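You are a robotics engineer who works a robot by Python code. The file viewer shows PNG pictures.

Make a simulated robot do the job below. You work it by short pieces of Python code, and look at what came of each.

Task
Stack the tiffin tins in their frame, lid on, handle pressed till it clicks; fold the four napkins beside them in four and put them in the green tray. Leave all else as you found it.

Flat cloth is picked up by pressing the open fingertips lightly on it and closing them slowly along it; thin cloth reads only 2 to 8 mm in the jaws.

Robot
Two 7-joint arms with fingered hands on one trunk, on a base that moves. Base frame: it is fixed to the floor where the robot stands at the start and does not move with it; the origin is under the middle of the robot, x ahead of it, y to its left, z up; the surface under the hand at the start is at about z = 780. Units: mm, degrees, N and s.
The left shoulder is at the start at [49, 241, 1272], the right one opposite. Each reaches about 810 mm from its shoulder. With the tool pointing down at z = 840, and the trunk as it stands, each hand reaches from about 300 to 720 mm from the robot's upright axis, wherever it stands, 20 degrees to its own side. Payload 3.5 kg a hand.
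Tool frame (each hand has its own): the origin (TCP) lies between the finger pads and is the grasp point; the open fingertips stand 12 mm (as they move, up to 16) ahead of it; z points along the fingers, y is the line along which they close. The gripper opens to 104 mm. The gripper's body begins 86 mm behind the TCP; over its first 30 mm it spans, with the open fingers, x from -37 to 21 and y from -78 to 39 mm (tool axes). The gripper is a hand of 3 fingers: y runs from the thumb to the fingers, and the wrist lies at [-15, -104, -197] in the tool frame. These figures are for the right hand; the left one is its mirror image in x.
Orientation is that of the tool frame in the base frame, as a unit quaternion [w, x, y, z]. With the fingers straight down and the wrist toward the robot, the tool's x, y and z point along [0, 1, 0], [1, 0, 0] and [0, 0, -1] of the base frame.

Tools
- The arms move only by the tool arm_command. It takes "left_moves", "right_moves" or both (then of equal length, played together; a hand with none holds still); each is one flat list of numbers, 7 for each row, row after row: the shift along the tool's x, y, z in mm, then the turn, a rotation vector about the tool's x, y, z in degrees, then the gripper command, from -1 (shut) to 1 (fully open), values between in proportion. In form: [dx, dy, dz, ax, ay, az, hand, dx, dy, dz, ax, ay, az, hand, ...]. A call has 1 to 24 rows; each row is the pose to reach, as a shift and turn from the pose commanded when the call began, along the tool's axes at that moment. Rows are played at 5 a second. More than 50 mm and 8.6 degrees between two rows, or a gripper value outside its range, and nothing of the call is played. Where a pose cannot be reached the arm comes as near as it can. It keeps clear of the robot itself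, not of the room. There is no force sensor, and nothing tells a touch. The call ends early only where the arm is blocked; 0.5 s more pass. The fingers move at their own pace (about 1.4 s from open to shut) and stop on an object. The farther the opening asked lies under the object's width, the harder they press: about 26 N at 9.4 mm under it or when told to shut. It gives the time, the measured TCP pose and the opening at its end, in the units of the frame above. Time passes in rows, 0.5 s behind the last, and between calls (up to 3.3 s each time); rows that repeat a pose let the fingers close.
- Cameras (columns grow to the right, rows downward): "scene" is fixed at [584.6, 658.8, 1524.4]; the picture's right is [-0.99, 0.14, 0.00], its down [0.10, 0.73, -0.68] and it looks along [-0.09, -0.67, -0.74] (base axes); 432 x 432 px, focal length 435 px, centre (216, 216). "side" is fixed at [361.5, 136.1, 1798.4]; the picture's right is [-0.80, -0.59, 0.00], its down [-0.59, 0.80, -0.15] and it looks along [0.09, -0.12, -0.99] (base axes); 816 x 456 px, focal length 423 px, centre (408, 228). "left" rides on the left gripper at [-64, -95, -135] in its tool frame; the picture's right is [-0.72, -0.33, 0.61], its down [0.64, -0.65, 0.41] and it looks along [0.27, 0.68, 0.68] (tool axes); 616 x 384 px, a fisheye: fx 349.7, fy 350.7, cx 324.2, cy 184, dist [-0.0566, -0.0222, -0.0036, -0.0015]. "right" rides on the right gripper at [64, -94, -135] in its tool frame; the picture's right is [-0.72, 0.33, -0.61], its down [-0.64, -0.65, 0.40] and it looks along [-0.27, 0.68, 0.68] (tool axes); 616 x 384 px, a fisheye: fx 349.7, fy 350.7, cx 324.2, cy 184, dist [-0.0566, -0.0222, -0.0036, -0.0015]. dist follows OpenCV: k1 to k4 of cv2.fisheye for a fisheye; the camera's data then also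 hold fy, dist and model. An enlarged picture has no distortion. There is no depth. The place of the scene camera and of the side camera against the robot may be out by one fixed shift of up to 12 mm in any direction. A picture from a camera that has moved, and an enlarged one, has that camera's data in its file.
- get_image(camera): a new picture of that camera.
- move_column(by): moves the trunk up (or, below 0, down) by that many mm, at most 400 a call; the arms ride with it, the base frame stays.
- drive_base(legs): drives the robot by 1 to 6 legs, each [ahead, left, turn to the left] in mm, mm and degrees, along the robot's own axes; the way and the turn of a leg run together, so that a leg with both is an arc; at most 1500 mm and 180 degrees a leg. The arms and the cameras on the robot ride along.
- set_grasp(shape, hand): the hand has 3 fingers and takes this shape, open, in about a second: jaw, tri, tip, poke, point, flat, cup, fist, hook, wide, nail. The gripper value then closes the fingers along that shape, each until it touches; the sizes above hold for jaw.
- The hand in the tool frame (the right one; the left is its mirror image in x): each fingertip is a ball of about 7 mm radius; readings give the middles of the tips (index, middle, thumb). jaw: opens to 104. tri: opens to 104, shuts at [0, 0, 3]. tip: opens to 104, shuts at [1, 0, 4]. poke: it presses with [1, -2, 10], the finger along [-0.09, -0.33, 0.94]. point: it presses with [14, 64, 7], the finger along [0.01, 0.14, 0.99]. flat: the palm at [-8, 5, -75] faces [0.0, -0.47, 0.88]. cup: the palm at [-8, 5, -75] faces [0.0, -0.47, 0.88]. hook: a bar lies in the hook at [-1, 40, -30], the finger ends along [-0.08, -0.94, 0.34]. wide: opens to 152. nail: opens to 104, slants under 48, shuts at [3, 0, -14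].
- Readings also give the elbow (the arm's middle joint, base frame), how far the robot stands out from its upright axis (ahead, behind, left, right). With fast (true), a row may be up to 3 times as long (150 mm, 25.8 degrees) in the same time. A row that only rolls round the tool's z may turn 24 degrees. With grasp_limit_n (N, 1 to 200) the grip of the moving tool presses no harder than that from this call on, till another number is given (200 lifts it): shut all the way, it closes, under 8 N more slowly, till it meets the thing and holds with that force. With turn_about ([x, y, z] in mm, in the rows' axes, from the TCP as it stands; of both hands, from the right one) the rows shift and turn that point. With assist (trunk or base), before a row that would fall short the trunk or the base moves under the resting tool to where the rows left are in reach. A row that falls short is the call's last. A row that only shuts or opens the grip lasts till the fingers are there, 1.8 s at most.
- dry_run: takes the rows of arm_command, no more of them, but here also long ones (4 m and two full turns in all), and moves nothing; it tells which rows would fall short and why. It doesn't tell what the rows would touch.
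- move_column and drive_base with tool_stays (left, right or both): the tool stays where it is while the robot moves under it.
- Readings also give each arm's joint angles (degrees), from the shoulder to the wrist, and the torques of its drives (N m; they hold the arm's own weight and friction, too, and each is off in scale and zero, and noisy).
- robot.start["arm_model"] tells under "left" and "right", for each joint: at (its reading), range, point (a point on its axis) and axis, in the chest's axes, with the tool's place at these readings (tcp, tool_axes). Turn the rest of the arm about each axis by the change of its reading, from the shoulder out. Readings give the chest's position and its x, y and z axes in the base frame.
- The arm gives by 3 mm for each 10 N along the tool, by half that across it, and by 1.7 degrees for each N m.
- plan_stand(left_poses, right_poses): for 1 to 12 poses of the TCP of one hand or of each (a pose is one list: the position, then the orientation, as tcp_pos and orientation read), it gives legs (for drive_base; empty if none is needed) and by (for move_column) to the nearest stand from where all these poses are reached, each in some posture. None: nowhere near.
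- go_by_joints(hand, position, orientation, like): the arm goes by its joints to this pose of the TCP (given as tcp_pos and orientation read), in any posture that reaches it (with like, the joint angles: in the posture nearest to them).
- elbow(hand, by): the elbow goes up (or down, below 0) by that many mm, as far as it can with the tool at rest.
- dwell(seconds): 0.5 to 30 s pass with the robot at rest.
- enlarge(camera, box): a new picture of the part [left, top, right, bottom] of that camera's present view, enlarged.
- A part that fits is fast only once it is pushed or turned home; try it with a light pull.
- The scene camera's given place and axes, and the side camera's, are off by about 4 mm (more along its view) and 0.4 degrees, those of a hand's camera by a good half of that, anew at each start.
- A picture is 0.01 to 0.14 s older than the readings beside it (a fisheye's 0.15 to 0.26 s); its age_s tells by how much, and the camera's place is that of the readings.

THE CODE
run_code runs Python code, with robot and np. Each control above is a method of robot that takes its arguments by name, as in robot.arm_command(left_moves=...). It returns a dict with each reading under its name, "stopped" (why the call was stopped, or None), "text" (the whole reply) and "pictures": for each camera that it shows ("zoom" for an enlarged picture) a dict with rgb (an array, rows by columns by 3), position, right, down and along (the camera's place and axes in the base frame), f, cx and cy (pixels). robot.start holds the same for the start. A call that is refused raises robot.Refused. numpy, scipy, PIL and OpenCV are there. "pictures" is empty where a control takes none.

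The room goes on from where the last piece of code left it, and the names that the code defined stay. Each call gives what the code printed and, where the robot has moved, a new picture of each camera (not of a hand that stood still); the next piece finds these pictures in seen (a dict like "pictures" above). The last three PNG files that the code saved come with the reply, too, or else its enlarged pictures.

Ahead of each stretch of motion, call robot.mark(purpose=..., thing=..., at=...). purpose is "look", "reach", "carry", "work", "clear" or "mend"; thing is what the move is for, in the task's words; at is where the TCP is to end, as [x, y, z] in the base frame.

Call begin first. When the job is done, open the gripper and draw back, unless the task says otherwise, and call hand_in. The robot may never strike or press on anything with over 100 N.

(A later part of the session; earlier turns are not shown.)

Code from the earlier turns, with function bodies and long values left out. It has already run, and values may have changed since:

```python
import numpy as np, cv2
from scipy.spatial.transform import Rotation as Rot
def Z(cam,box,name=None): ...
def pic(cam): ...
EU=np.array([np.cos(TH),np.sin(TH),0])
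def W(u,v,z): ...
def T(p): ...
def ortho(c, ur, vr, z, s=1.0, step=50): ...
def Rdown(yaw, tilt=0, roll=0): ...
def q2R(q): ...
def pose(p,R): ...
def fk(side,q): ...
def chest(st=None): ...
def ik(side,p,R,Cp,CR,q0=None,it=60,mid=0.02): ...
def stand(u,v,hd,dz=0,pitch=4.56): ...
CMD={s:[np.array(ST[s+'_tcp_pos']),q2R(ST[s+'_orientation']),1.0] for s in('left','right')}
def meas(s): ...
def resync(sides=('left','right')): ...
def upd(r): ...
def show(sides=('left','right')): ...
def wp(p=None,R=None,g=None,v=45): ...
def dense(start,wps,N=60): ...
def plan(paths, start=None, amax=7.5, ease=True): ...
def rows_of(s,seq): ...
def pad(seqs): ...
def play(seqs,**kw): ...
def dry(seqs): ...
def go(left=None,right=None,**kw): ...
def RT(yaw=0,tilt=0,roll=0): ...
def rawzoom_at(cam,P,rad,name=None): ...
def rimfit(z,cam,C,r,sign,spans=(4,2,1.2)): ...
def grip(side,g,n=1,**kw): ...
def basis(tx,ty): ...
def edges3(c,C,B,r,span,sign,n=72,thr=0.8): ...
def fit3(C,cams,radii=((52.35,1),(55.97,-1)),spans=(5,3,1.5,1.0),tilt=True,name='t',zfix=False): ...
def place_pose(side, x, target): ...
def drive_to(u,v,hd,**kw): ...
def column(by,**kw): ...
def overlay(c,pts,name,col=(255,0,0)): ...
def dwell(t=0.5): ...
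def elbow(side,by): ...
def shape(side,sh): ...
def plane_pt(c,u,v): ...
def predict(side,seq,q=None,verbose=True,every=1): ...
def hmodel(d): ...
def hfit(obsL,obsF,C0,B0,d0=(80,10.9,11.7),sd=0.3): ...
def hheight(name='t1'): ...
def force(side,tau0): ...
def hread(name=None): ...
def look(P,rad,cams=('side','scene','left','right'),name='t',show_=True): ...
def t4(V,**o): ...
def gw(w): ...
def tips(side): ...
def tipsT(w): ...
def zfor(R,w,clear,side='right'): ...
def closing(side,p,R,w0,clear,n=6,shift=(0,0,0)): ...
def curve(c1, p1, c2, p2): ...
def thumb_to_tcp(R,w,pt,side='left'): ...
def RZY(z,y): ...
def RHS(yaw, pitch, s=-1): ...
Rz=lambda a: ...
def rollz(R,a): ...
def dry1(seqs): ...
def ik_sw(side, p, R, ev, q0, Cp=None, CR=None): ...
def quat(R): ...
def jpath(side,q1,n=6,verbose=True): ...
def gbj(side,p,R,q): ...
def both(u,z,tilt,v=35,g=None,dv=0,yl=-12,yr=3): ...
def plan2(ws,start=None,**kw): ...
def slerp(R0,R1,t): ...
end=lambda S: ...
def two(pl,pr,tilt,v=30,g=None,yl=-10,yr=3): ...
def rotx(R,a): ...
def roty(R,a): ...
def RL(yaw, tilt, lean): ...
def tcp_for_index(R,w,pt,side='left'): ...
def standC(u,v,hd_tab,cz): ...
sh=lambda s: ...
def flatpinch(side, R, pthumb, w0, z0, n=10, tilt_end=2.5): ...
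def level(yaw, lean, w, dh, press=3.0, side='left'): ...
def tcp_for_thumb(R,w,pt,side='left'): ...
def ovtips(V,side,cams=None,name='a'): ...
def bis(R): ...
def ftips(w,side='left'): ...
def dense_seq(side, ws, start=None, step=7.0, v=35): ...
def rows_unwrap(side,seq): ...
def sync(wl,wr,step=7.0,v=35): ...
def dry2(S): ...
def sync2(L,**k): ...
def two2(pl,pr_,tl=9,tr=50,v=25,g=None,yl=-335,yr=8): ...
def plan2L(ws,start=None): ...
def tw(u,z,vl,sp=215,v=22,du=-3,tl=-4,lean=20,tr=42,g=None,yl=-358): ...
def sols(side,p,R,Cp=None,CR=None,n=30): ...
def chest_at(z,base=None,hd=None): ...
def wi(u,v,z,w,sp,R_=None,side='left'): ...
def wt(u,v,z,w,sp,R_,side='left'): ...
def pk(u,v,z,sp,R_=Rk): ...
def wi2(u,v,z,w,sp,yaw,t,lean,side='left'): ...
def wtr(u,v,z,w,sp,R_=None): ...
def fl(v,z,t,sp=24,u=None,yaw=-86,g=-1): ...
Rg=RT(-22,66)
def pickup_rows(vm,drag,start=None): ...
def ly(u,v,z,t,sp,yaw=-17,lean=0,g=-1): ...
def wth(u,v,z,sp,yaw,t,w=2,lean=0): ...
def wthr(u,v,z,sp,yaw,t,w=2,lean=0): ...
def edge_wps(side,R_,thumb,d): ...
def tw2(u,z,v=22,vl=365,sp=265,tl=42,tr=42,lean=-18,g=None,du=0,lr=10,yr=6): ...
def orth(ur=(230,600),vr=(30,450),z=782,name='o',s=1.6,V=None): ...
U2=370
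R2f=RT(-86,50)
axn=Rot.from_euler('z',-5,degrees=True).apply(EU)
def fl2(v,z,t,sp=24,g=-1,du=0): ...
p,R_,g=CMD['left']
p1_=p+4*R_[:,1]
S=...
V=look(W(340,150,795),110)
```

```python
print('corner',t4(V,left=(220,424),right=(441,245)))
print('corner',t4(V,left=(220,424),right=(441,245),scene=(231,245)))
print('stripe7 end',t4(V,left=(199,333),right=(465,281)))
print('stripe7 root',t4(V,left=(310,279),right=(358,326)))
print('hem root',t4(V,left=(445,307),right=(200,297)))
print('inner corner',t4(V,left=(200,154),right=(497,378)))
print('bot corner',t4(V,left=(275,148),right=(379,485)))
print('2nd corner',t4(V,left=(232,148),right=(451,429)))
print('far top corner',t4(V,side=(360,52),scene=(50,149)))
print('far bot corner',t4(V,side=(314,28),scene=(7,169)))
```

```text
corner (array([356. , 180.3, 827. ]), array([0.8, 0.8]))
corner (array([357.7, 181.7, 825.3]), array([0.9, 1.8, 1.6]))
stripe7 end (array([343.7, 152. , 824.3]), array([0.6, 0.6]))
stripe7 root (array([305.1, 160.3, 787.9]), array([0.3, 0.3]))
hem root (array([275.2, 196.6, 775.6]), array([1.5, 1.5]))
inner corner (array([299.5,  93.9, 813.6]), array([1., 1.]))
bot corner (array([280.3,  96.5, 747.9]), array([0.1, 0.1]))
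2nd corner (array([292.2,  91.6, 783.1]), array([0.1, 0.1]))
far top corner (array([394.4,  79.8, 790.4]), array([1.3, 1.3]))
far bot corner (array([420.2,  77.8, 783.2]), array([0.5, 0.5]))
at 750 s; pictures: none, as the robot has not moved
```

```python
robot.mark(purpose='clear',thing='blue napkin',at=W(351,92,803).tolist())
S=plan({'left':[wt(351,120,804,16,7,RT(-94,-16)),wt(351,120,804,46,9,RT(-92,-5))]})
o=predict('left',S['left'],every=2)
if dry2(S):
    play(S);show(('left',));print(tips('left').round(1))
    V=look(W(340,150,795),110)
```

```text
l 0 [349. 108. 803.] e 0.0 mg 13 elb [ 229.  388. 1082.] wr [ 350.  142. 1024.] frame 148 [  61.  -10.  -84.   57. -121.   63.  154.]
l 2 [350.  93. 804.] e 0.0 mg 15 elb [ 227.  400. 1073.] wr [ 371.  168. 1014.] frame 136 [  59.   -8.  -79.   55. -111.   57.  144.]
l 3 [350.  89. 804.] e 0.0 mg 17 elb [ 225.  409. 1067.] wr [ 368.  175. 1010.] frame 133 [  58.   -6.  -78.   57. -112.   55.  144.]
4 every row is in reach
left uvz [350.8  88.9 804.4] err [0.9 0.1 0.1] rot [-0.3 -0.2  0. ] w 39.0 q [  61.   -5.  -85.   57. -106.   51.  146.] elb [ 235.  412. 1080.]
t 751.5 base [-65.9 231.2] 14.0 chest [ -35.5  232.9 1247.4] stopped None
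[[344.1  61.1 798.2]
 [360.6  61.3 797.6]
 [352.  117.8 804. ]]
views ['side', 'scene', 'left', 'right']
at 752 s; pictures: scene, left, side, t_f.png, t_h.png
```

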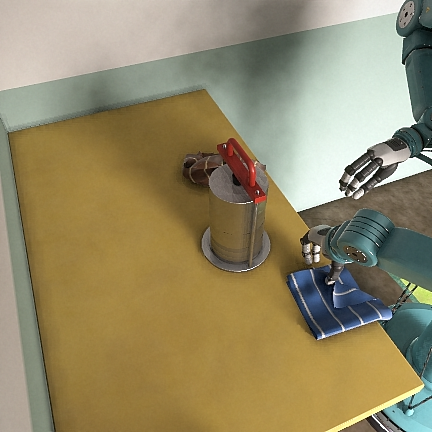

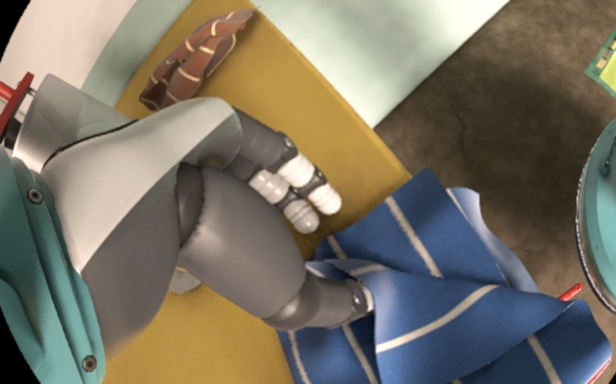

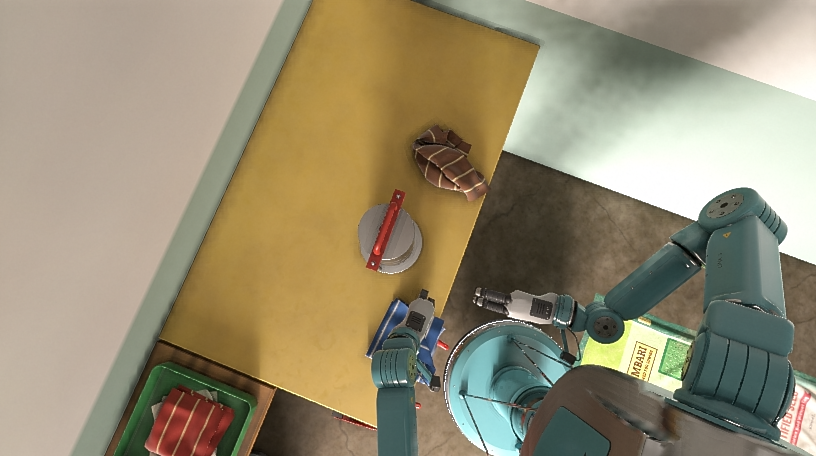

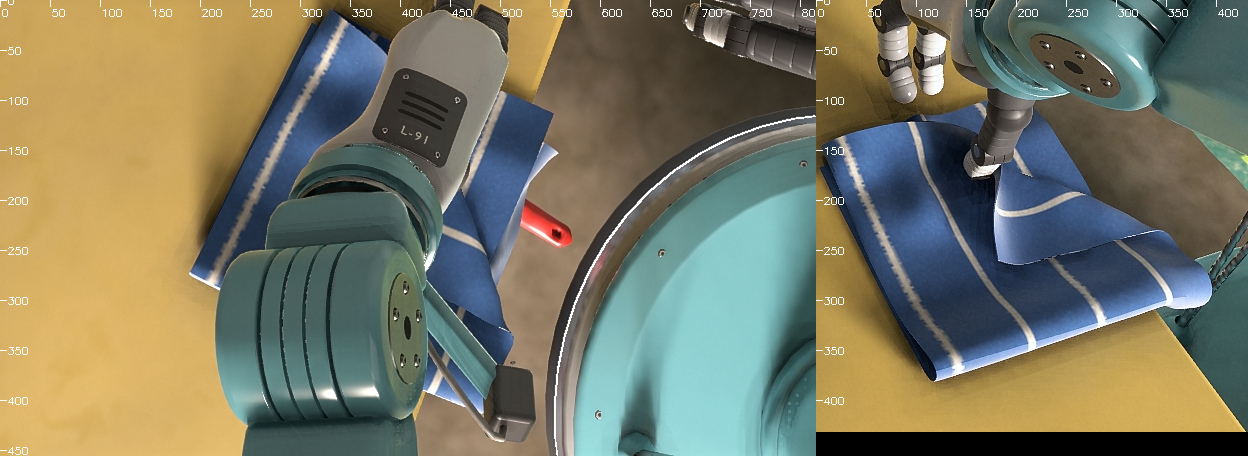

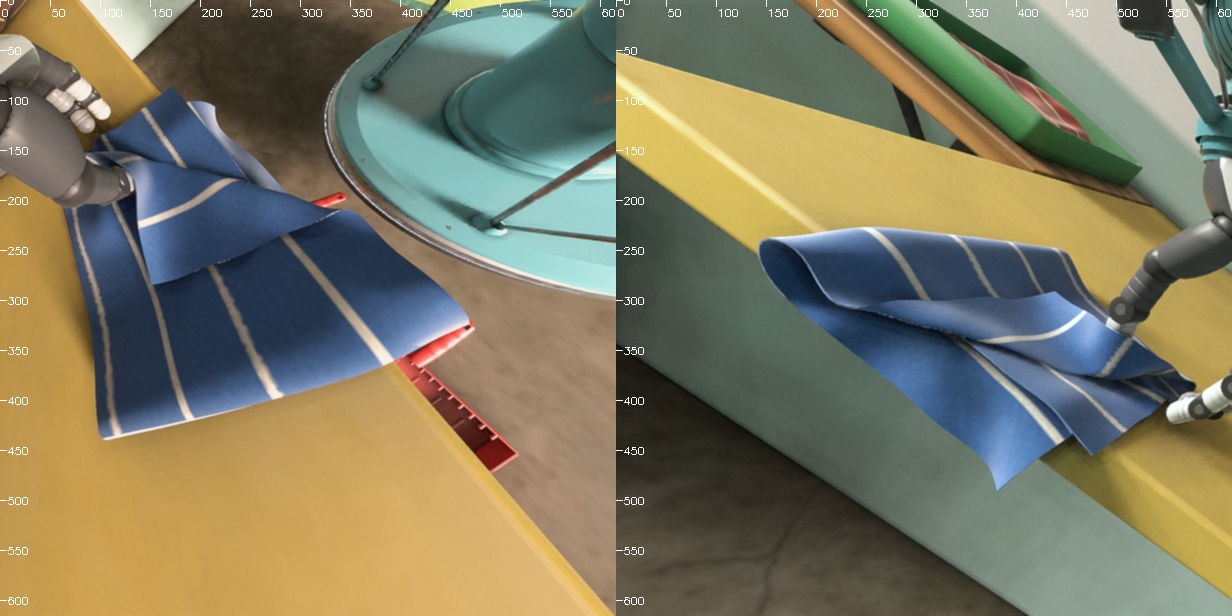

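```python
print('corner',t4(V,left=(153,285),right=(440,292),scene=(182,261)))
print('stripe7 end',t4(V,left=(139,224),right=(469,314),scene=(180,213)))
print('stripe7 root',t4(V,left=(234,180),right=(356,340),scene=(265,194)))
print('hem root',t4(V,left=(345,210),right=(222,306),scene=(345,231)))
print('inner corner',t4(V,left=(173,87),right=(474,455),side=(553,114)))
print('far top corner',t4(V,side=(334,8),scene=(14,143)))
print('near left',t4(V,left=(470,325),right=(147,240),scene=(385,305)))
```

```text
corner (array([370.5, 169.8, 796.8]), array([1.4, 1.2, 0.2]))
stripe7 end (array([358.3, 144.4, 802.4]), array([1.2, 2. , 2.5]))
stripe7 root (array([299.9, 150.4, 786.7]), array([0.6, 3.4, 2.9]))
hem root (array([271.3, 184.1, 782.2]), array([0.5, 2.7, 2.5]))
inner corner (array([290.1,  74.9, 780.6]), array([0.6, 0.3, 0.3]))
far top corner (array([412.5,  65.9, 788.9]), array([1.7, 1.7]))
near left (array([275.3, 225.9, 780.3]), array([3.5, 1.2, 3.5]))
at 752 s; pictures: none, as the robot has not moved
```

```python
robot.mark(purpose='work',thing='blue napkin',at=W(310,90,802).tolist())
S=plan({'left':[wt(340,121,799.5,46,7,RL(-94,-3,-8)),wt(308,120,801,46,8,RL(-96,0,-14))]})
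o=predict('left',S['left'],every=2)
if dry2(S):
    play(S);show(('left',));print(tips('left').round(1))
    V=look(W(330,140,795),110)
```

```text
l 0 [347.  90. 802.] e 0.0 mg 16 elb [ 232.  404. 1079.] wr [ 379.  178. 1005.] frame 135 [  61.   -7.  -83.   53. -101.   53.  140.]
l 2 [333.  90. 801.] e 0.0 mg 15 elb [ 228.  398. 1075.] wr [388. 182. 997.] frame 145 [ 59.  -8. -80.  48. -95.  57. 134.]
l 4 [317.  89. 802.] e 0.0 mg 16 elb [ 226.  403. 1070.] wr [383. 185. 994.] frame 157 [ 58.  -7. -79.  50. -93.  58. 134.]
l 6 [305.  89. 804.] e 0.0 mg 17 elb [ 224.  408. 1066.] wr [378. 187. 992.] frame 165 [ 57.  -6. -79.  52. -92.  59. 134.]
7 every row is in reach
left uvz [306.2  88.4 803.9] err [ 0.7 -0.7 -0. ] rot [-0.1 -0.3  0. ] w 45.2 q [ 61.  -6. -86.  52. -85.  54. 134.] elb [ 233.  409. 1078.]
t 753.4 base [-65.9 231.3] 14.0 chest [ -35.6  232.9 1247.2] stopped None
[[296.3  59.1 801.6]
 [312.1  57.7 797.8]
 [308.5 118.8 800.9]]
views ['side', 'scene', 'left', 'right']
at 754 s; pictures: scene, left, side, t_f.png, t_h.png
```

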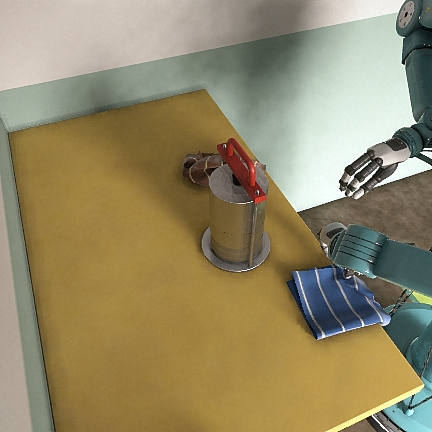

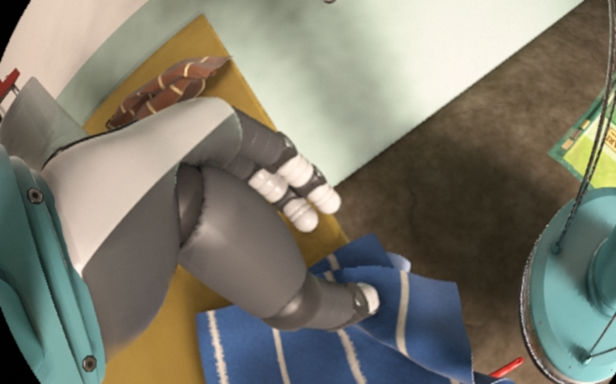

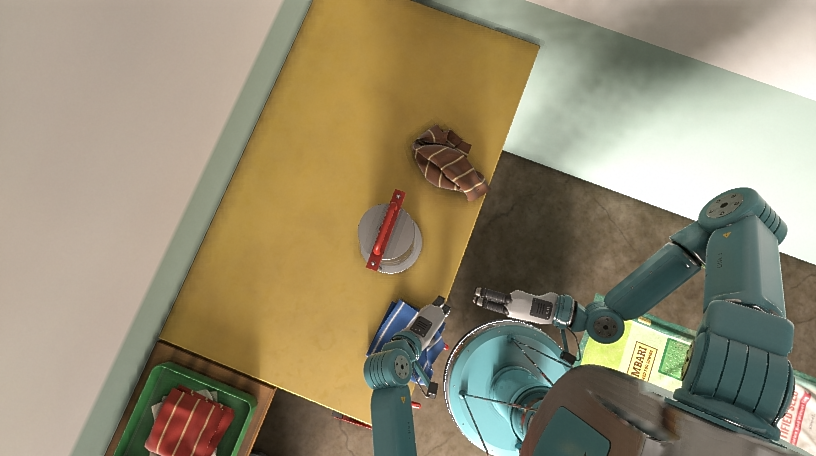

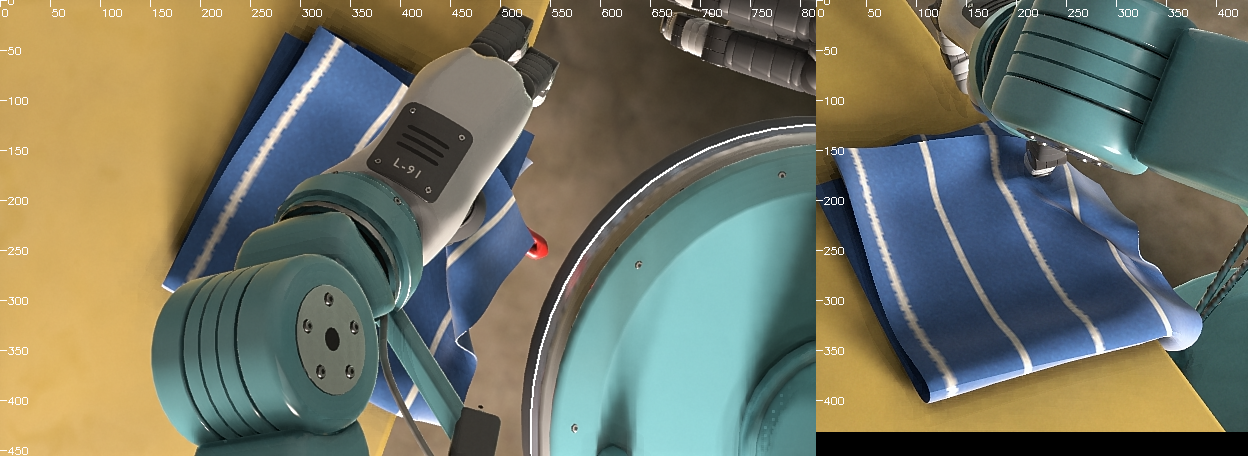

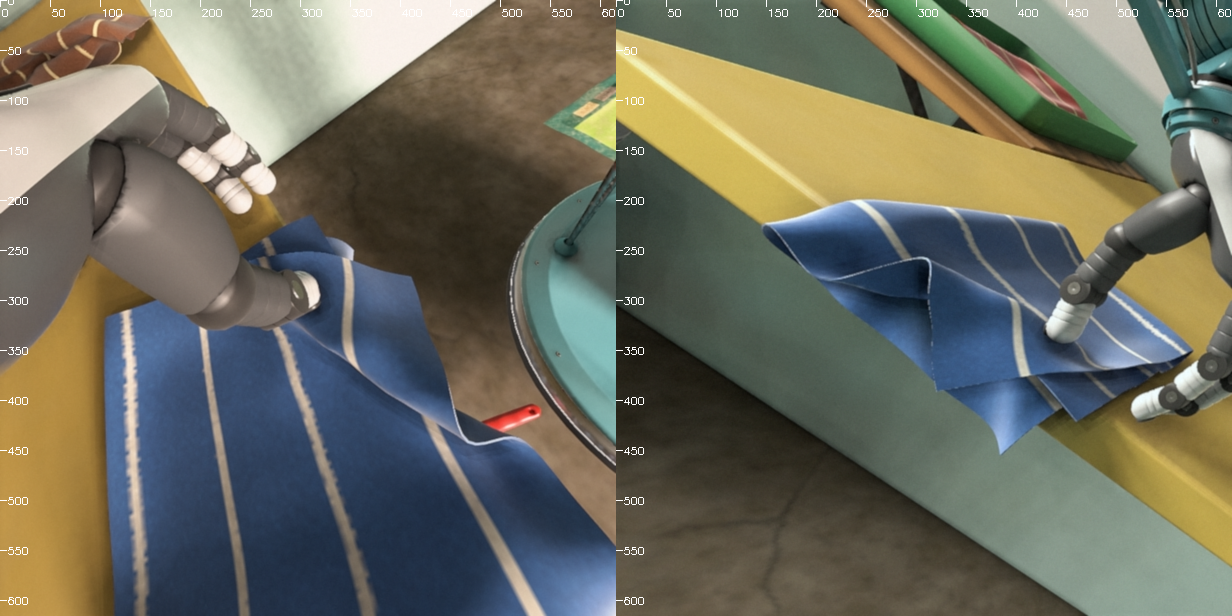

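```python
robot.mark(purpose='clear',thing='blue napkin',at=W(295,100,875).tolist())
S=plan({'left':[wt(298,104,800,46,8,RL(-95,1,-12)),wt(292,92,806,46,12,RL(-92,3,-9)),wp(W(292,100,875),RT(-70,20),gw(50),35)]})
o=predict('left',S['left'],every=2)
if dry2(S):
    play(S);show(('left',));print(tips('left').round(1))
    V=look(W(330,140,795),110);orth((230,500),(20,300),z=788,s=2);
```

```text
l 0 [303.  85. 804.] e 0.0 mg 17 elb [ 233.  409. 1078.] wr [375. 184. 992.] frame 165 [ 61.  -6. -87.  53. -85.  54. 135.]
l 2 [295.  72. 804.] e 0.0 mg 17 elb [ 231.  409. 1075.] wr [359. 175. 992.] frame 163 [ 60.  -6. -88.  56. -88.  50. 139.]
l 4 [291.  61. 821.] e 0.0 mg 14 elb [ 230.  443. 1065.] wr [ 323.  186. 1004.] frame 161 [  59.    1.  -88.   72. -105.   41.  158.]
l 6 [292.  72. 850.] e 0.0 mg 14 elb [132. 455. 979.] wr [ 280.  221. 1016.] frame 166 [  31.    2.  -57.   91. -140.   56.  158.]
l 8 [292. 100. 875.] e 0.0 mg 15 elb [ 70. 464. 954.] wr [ 250.  261. 1025.] frame 184 [  17.    2.  -46.  104. -149.   57.  157.]
9 every row is in reach
left uvz [292.8 100.1 875.2] err [0.8 0.1 0.2] rot [-0.3 -0.2  0.1] w 48.8 q [  28.   11.  -58.  104. -148.   49.  172.] elb [118. 504. 973.]
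t 755.9 base [-65.9 231.3] 14.0 chest [ -35.2  232.9 1247. ] stopped None
[[296.8  68.9 882.6]
 [314.3  74.4 882.7]
 [282.6 128.2 860.6]]
views ['side', 'scene', 'left', 'right']
at 756 s; pictures: scene, left, side, t_f.png, t_h.png, o.png
```

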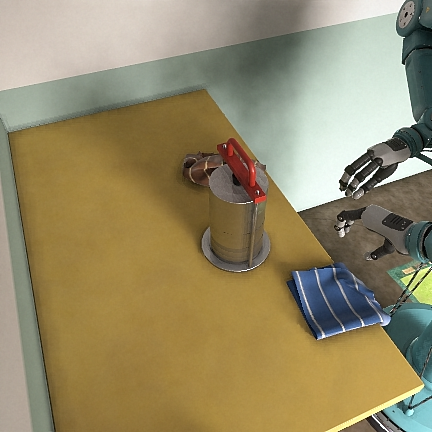

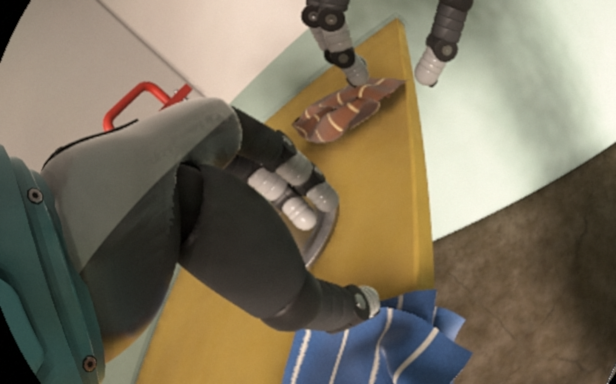

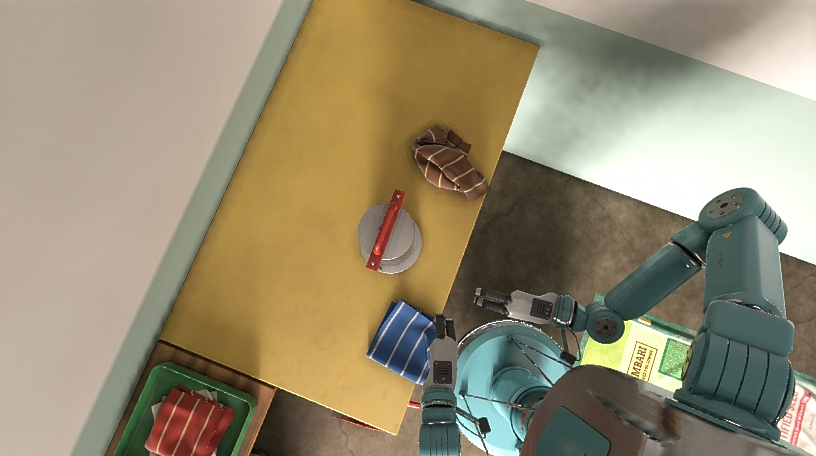

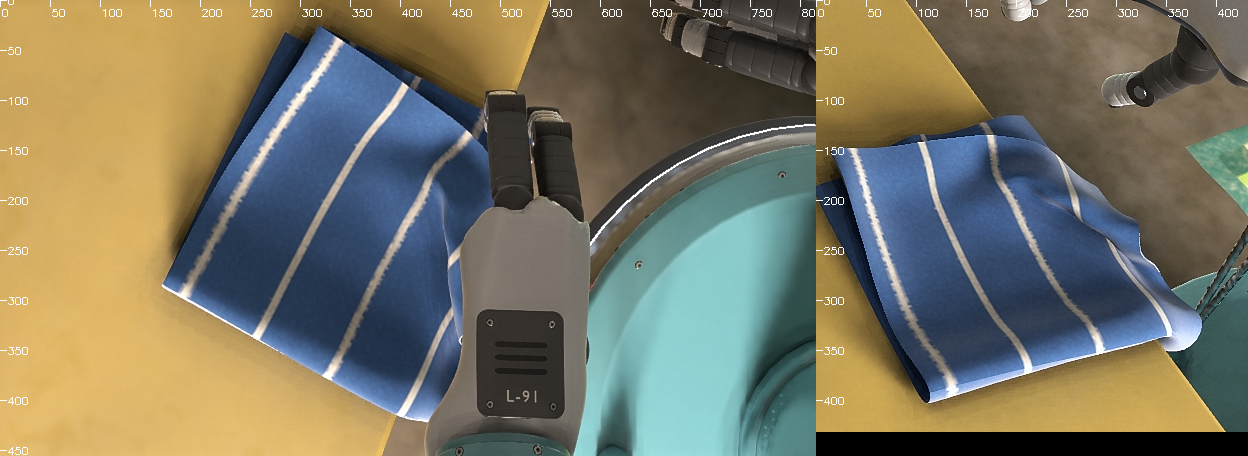

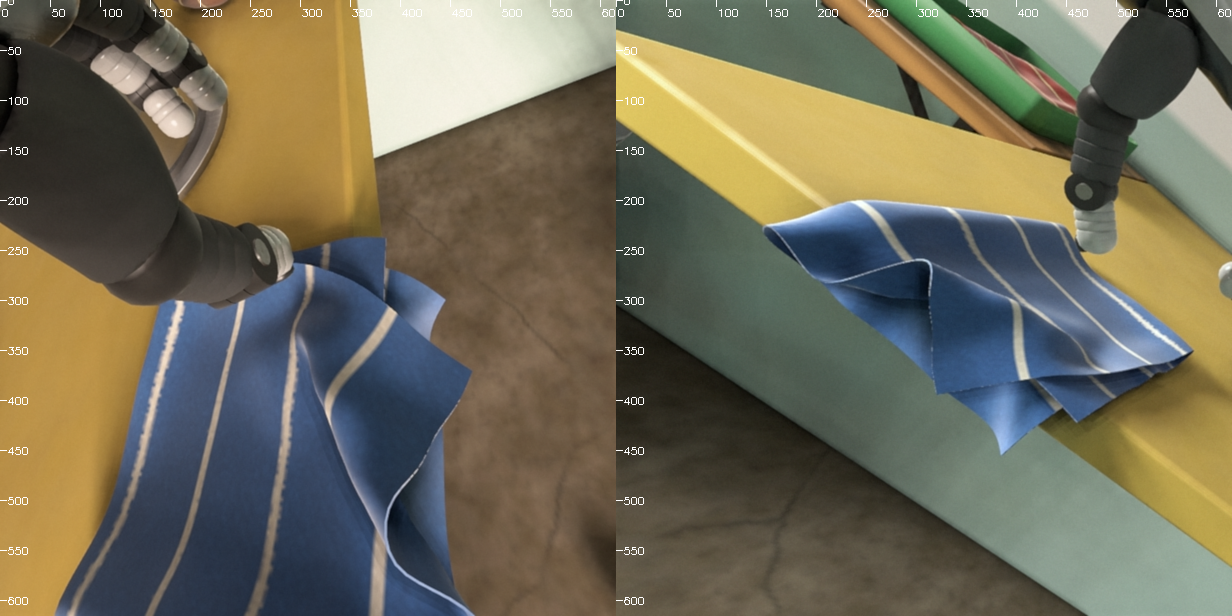

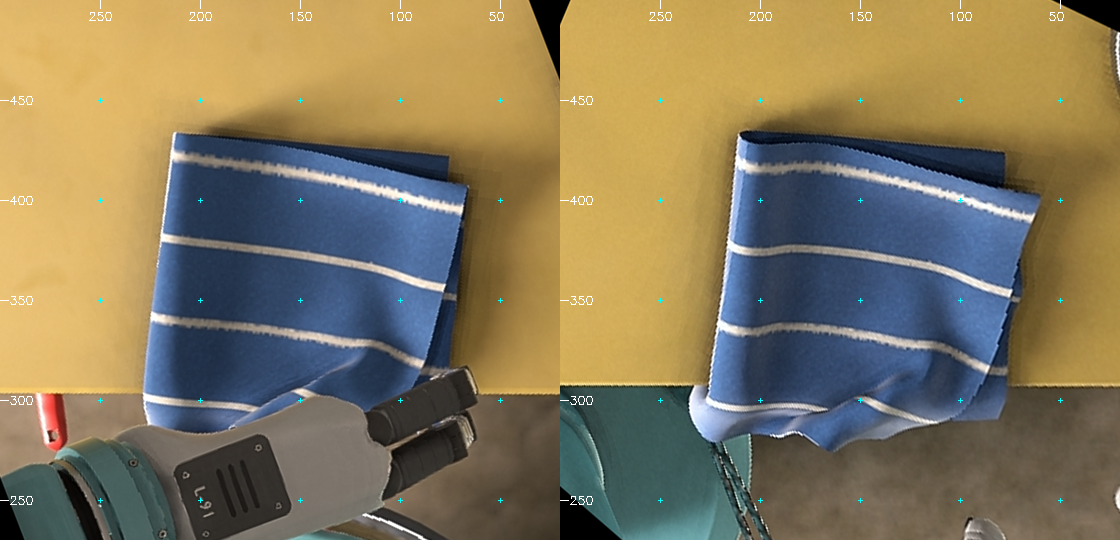

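```python
print('top corner',t4(V,left=(471,371),right=(322,393)))
print('bot corner',t4(V,left=(444,299),right=(386,454)))
print('inner corner',t4(V,left=(384,238),right=(458,421)))
print('ridge hem',t4(V,left=(390,505),right=(311,260)))
print('top s7 end',t4(V,left=(391,307),right=(407,377)))
print('bot s7 end',t4(V,left=(386,270),right=(440,410)))
print('near left',t4(V,right=(149,228),scene=(372,345)))
```

```text
top corner (array([268.3, 128.3, 765.3]), array([0.1, 0.1]))
bot corner (array([280.1,  93.1, 748.6]), array([0., 0.]))
inner corner (array([287.4,  78.8, 779.8]), array([0.9, 0.9]))
ridge hem (array([282.1, 173.8, 803.2]), array([0.4, 0.4]))
top s7 end (array([285.7, 110.5, 783.5]), array([0.8, 0.8]))
bot s7 end (array([291.1,  90. , 775.4]), array([0.2, 0.2]))
near left (array([282.8, 229.7, 769.4]), array([1.2, 1.2]))
at 756 s; pictures: none, as the robot has not moved
```

```python
def pickup2(vm,drag,zs=735,start=None,first=True):
    pf=tcp_for_thumb(Rg,0,W(294.5,vm,777.5));tt=T(pf+ftips(0)@Rg.T);iu,iv=tt[0,:2]
    ws=([wp(W(280,vm-22,868),RT(-50,38),gw(54),45)] if first else [])+[wt(236,vm+24,772,64,40,RT(-26,58)),wt(264,vm+10,zs,64,22,Rg),wt(285,vm+4,zs+1,60,14,Rg),wi(iu+drag,iv,800,48,12,Rg),wi(iu+drag,iv,787,38,6,Rg),wi(iu+1,iv,787,32,6,Rg)]
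    S=plan({'left':ws},start=start)
    for w,z in[(22,788.5),(13,790),(6,791),(0,791.5),(0,791.5)]:
        S['left'].append((tcp_for_index(Rg,w,W(iu,iv,z),'left'),Rg,gw(w)))
    return S,pf
vm=154
S,pf=pickup2(vm,21)
o=predict('left',S['left'],every=4)
for p,R_,g in S['left'][6:]: print(T(p+ftips((g+1)*52)@R_.T)[[0,2]].round().ravel())
dry2(S)
```

```text
l 0 [291. 105. 875.] e 0.0 mg 13 elb [ 53. 472. 949.] wr [ 236.  270. 1015.] frame 188 [  14.    4.  -45.  107. -151.   52.  159.]
l 4 [274. 142. 861.] e 0.0 mg 17 elb [-101.  452.  957.] wr [133. 300. 936.] frame 225 [ -16.   -1.  -33.  109. -147.   17.  133.]
l 8 [258. 167. 792.] e 0.0 mg 15 elb [-72. 462. 949.] wr [ 60. 271. 792.] frame 253 [ -10.    2.  -48.   73. -149.  -47.  143.]
l 12 [308. 157. 772.] e 0.0 mg 16 elb [ -9. 426. 946.] wr [107. 255. 757.] frame 214 [   3.   -5.  -50.   51. -148.  -58.  149.]
l 16 [293. 156. 767.] e 0.0 mg 15 elb [-15. 424. 946.] wr [ 92. 254. 752.] frame 223 [   1.   -5.  -50.   50. -149.  -61.  149.]
l 20 [294. 154. 783.] e 0.0 mg 16 elb [-26. 432. 945.] wr [ 93. 252. 768.] frame 219 [  -1.   -4.  -50.   58. -148.  -56.  146.]
l 22 [295. 154. 787.] e 0.0 mg 16 elb [-28. 433. 945.] wr [ 94. 251. 771.] frame 218 [  -1.   -3.  -50.   59. -148.  -55.  146.]
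[277. 144. 860. 239. 176. 800.]
[272. 153. 842. 236. 178. 777.]
[276. 153. 824. 244. 174. 755.]
[287. 148. 809. 258. 166. 737.]
[302. 143. 806. 273. 160. 735.]
[314. 141. 804. 287. 158. 737.]
[320. 146. 798. 299. 161. 743.]
[320. 146. 789. 301. 160. 740.]
[315. 146. 785. 298. 159. 741.]
[309. 146. 785. 292. 159. 742.]
[303. 146. 786. 287. 159. 744.]
[300. 146. 787. 284. 159. 744.]
[299. 146. 788. 286. 157. 755.]
[299. 146. 790. 290. 156. 765.]
[299. 146. 791. 292. 155. 772.]
[299. 146. 791. 295. 154. 778.]
[299. 146. 791. 295. 154. 778.]
23 every row is in reach
at 756 s; pictures: scene, side
```

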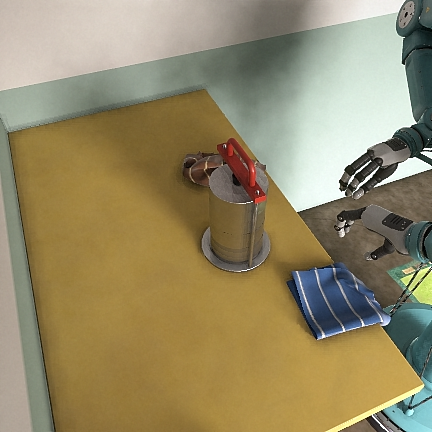

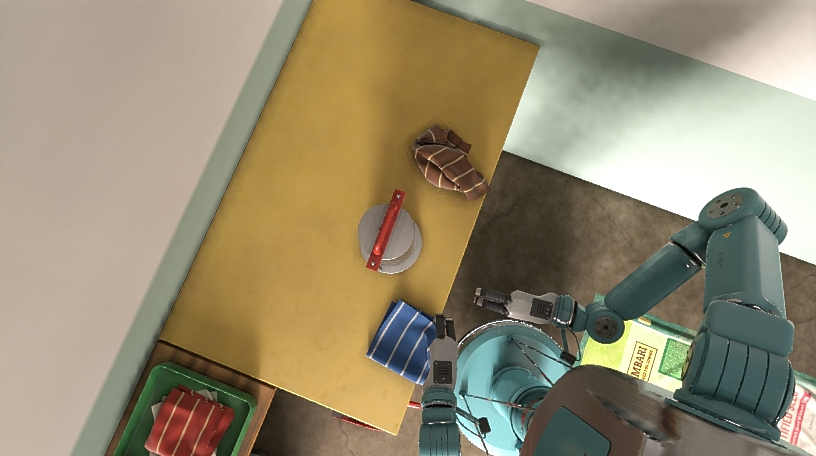

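```python
def pickup2(vm,drag,zs=735,start=None,first=True):
    pf=tcp_for_thumb(Rg,0,W(294.5,vm,777.5));tt=T(pf+ftips(0)@Rg.T);iu,iv=tt[0,:2]
    ws=([wp(W(280,vm-22,868),RT(-50,38),gw(58),45)] if first else [])+[wt(236,vm+24,772,74,40,RT(-26,58)),wt(264,vm+10,zs,78,22,Rg),wt(286,vm+6,zs+2,72,14,Rg),wi(iu+drag+1,iv,802,50,12,Rg),wi(iu+drag,iv,787.5,38,6,Rg),wi(iu+1,iv,787.5,32,6,Rg)]
    S=plan({'left':ws},start=start)
    for w,z in[(22,788.5),(13,790),(6,791),(0,791.5),(0,791.5)]:
        S['left'].append((tcp_for_index(Rg,w,W(iu,iv,z),'left'),Rg,gw(w)))
    return S,pf
S,pf=pickup2(vm,21)
robot.mark(purpose='reach',thing='blue napkin',at=pf.tolist())
play(S,grasp_limit_n=12);show(('left',));print(tips('left').round(1))
V=look(W(320,150,785),110)
```

```text
left uvz [295.4 153.3 786.6] err [ 0.3 -0.4 -0.1] rot [-0.2 -0.1  0.3] w 12.7 q [   6.    1.  -66.   58. -128.  -62.  138.] elb [  6. 451. 943.]
t 761.1 base [-65.9 231.3] 14.0 chest [ -35.6  233.  1247.2] stopped None
[[297.8 145.6 794.1]
 [306.6 160.9 794.8]
 [293.3 153.6 781.5]]
views ['side', 'scene', 'left', 'right']
at 762 s; pictures: scene, left, side, t_f.png, t_h.png
```

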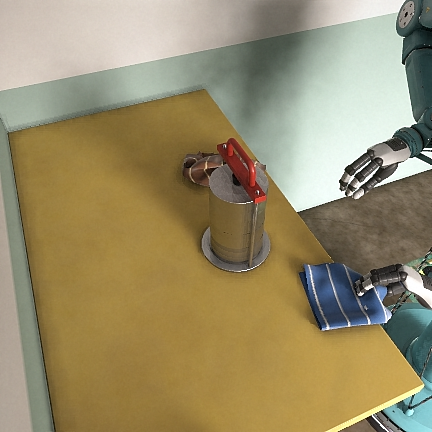

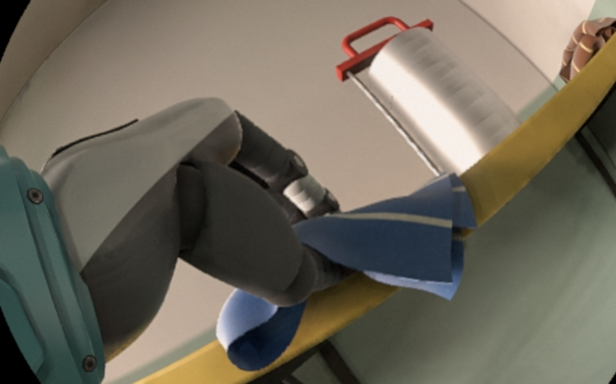

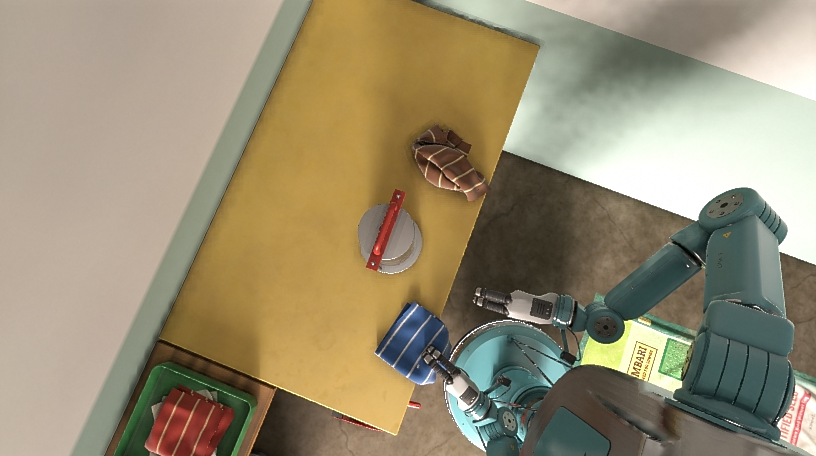

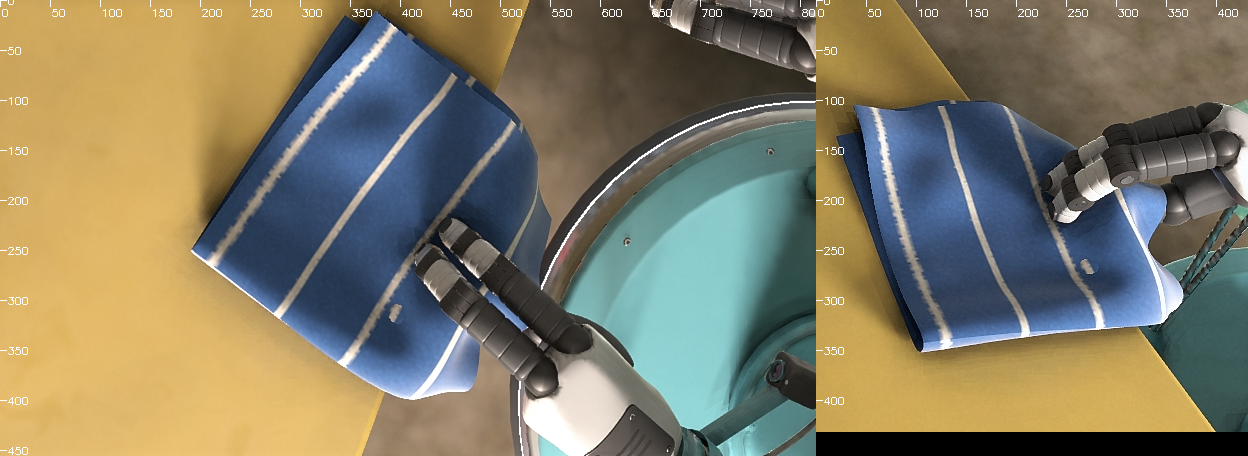

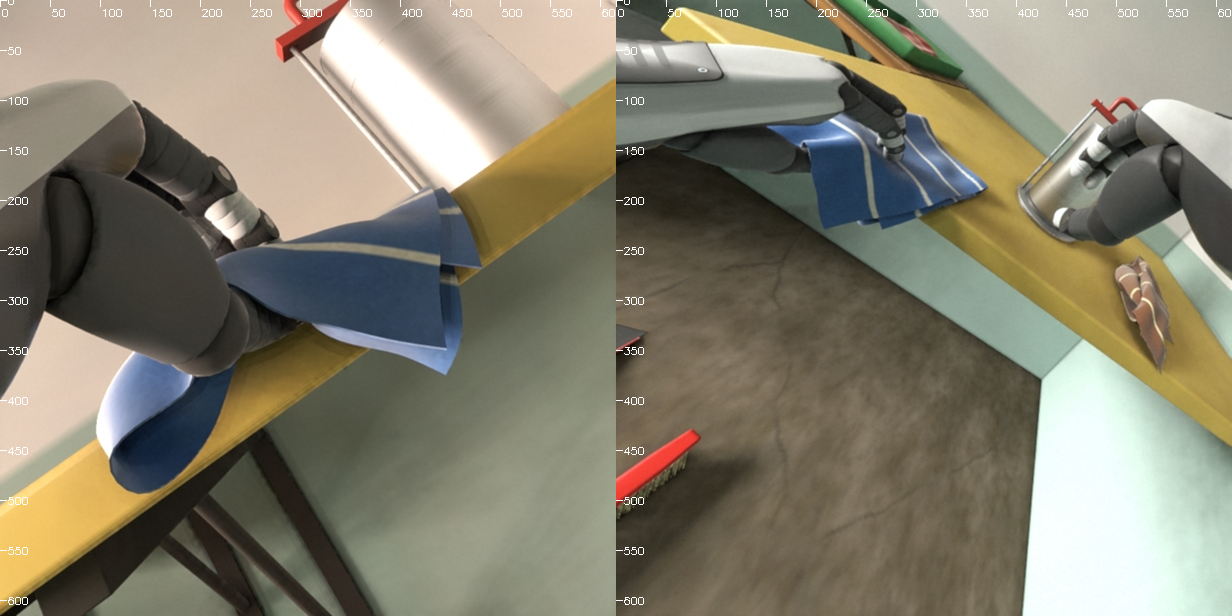

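```python
robot.mark(purpose='carry',thing='blue napkin',at=W(470,420,1030).tolist())
S=plan({'left':[wp(W(298,vm,812),RT(-22,63),-1,14),wp(W(338,vm+8,872),RT(-19,52),-1,24),wp(W(400,195,945),RT(-12,40),-1,32),wp(W(470,420,1030),RT(-2,32),-1,40)]})
o=predict('left',S['left'],every=4)
if dry2(S):
    play(S);show();print(tips('left').round(1))
    V=look(W(480,420,990),130)
```

```text
l 0 [296. 154. 795.] e 0.0 mg 26 elb [ -1. 460. 943.] wr [ 94. 251. 783.] frame 218 [   5.    3.  -65.   63. -127.  -59.  135.]
l 4 [331. 160. 864.] e 0.0 mg 26 elb [-42. 465. 944.] wr [128. 248. 897.] frame 201 [  -4.    3.  -50.   94. -103.  -32.   98.]
l 8 [404. 200. 950.] e 0.0 mg 22 elb [ 25. 449. 945.] wr [ 205.  256. 1036.] frame 198 [  9.  -1. -45. 112. -44. -52.  42.]
l 12 [ 459.  326. 1016.] e 0.0 mg 20 elb [ 88. 496. 960.] wr [ 265.  354. 1124.] frame 311 [ 20.   7. -30. 124. -19. -70.  28.]
l 15 [ 470.  420. 1030.] e 0.0 mg 16 elb [ 88. 557. 972.] wr [ 278.  442. 1142.] frame 406 [ 20.  18. -17. 128.  -3. -71.  25.]
16 every row is in reach
left uvz [ 469.5  420.8 1029.8] err [-0.5  0.8 -0.2] rot [-0.2 -0.1 -0.1] w 0.7 q [ 26.  32. -28. 128.  -2. -71.  42.] elb [ 105.  619. 1007.]
right uvz [240.   -0.8 899. ] err [ 0.3  0.1 -0.7] rot [0. 0. 0.] w 29.6 q [-22.  62. -45. 135. 105.  57. -75.] elb [ -81. -264. 1095.]
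t 765.5 base [-65.9 231.3] 14.0 chest [ -35.5  232.9 1247.4] stopped None
[[ 476.9  414.  1029.6]
 [ 477.8  432.5 1029.3]
 [ 463.4  420.2 1022.5]]
views ['side', 'scene', 'left', 'right']
at 766 s; pictures: scene, left, side, t_f.png, t_h.png
```

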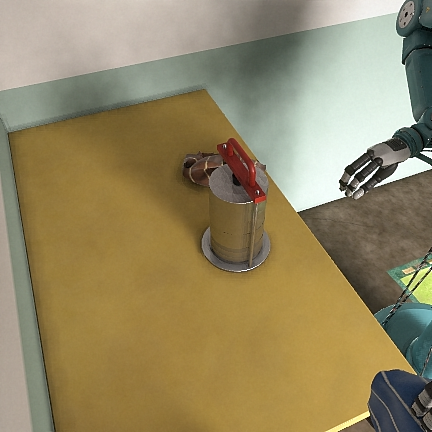

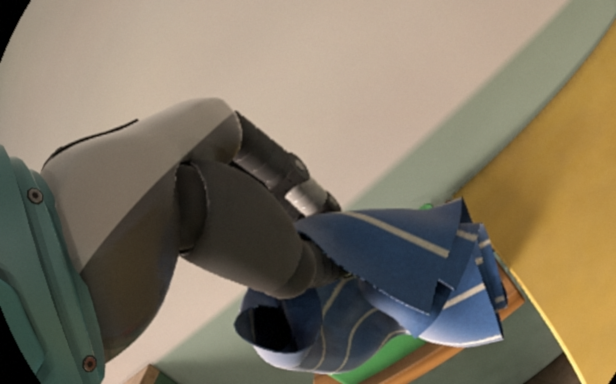

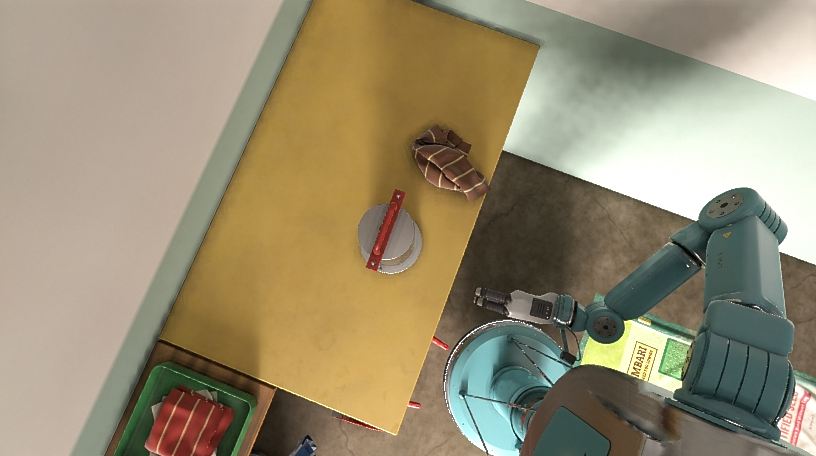

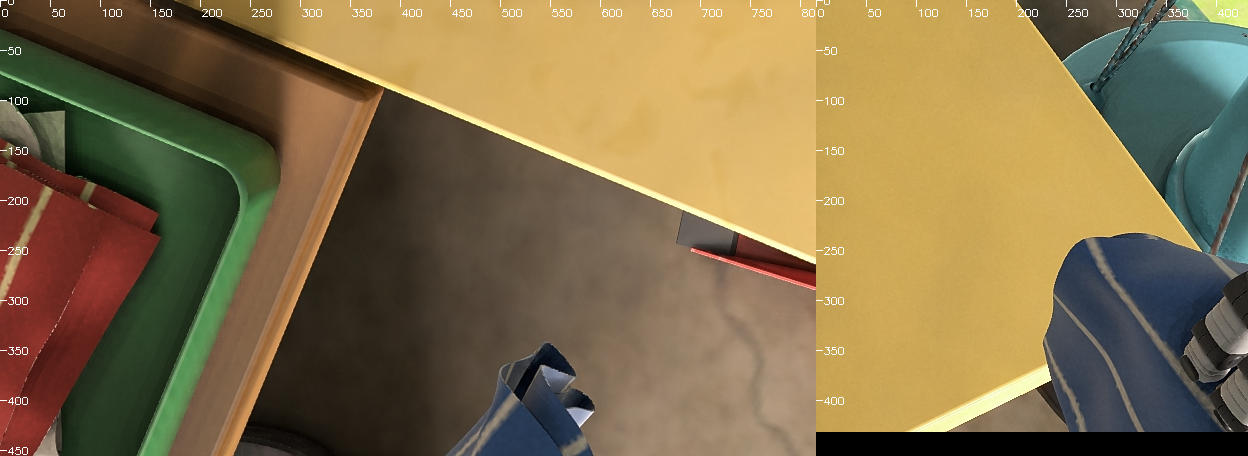

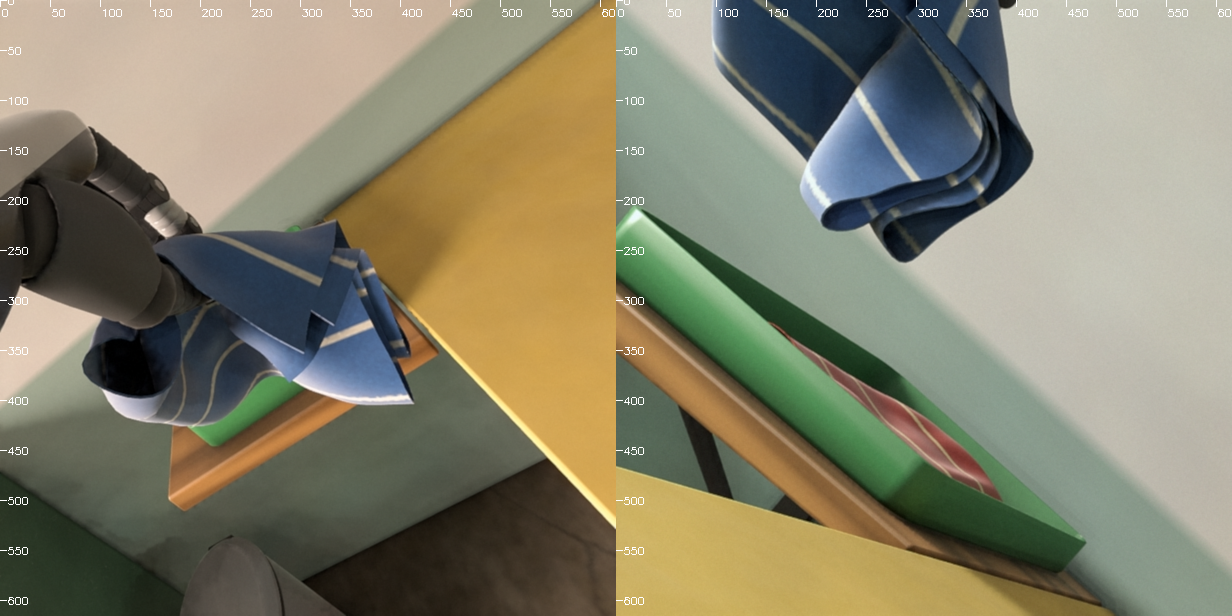

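```python
robot.mark(purpose='carry',thing='blue napkin',at=W(600,300,950).tolist())
drive_to(-5,305,-5);show()
column(-95);show()
V=look(W(740,490,830),170,('side','left','right'))
```

```text
left uvz [ 560.9  306.1 1029.8] err [0. 0. 0.] rot [0. 0. 0.] w 0.5 q [ 26.  32. -28. 128.  -2. -71.  42.] elb [ 283.  613. 1007.]
right uvz [206.1 -16.7 898.9] err [0. 0. 0.] rot [0. 0. 0.] w 29.6 q [-22.  62. -45. 135. 105.  57. -75.] elb [-183. -160. 1095.]
t 767.5 base [-10.2 305.3] -4.8 chest [  22.3  294.1 1247.4] stopped None
left uvz [560.9 307.1 935.5] err [0. 0. 0.] rot [0. 0. 0.] w 0.5 q [ 20.  18. -16. 134.  -4. -73.  24.] elb [250. 558. 868.]
right uvz [206.1 -16.2 804.9] err [0. 0. 0.] rot [0. 0. 0.] w 29.6 q [-30.  60. -38. 136.  98.  55. -73.] elb [-186. -152. 1006.]
t 769.6 base [-10.  305.5] -4.8 chest [  48.6  285.4 1152.8] stopped None
views ['side', 'left', 'right']
at 770 s; pictures: scene, right, left, side, t_f.png, t_h.png
```

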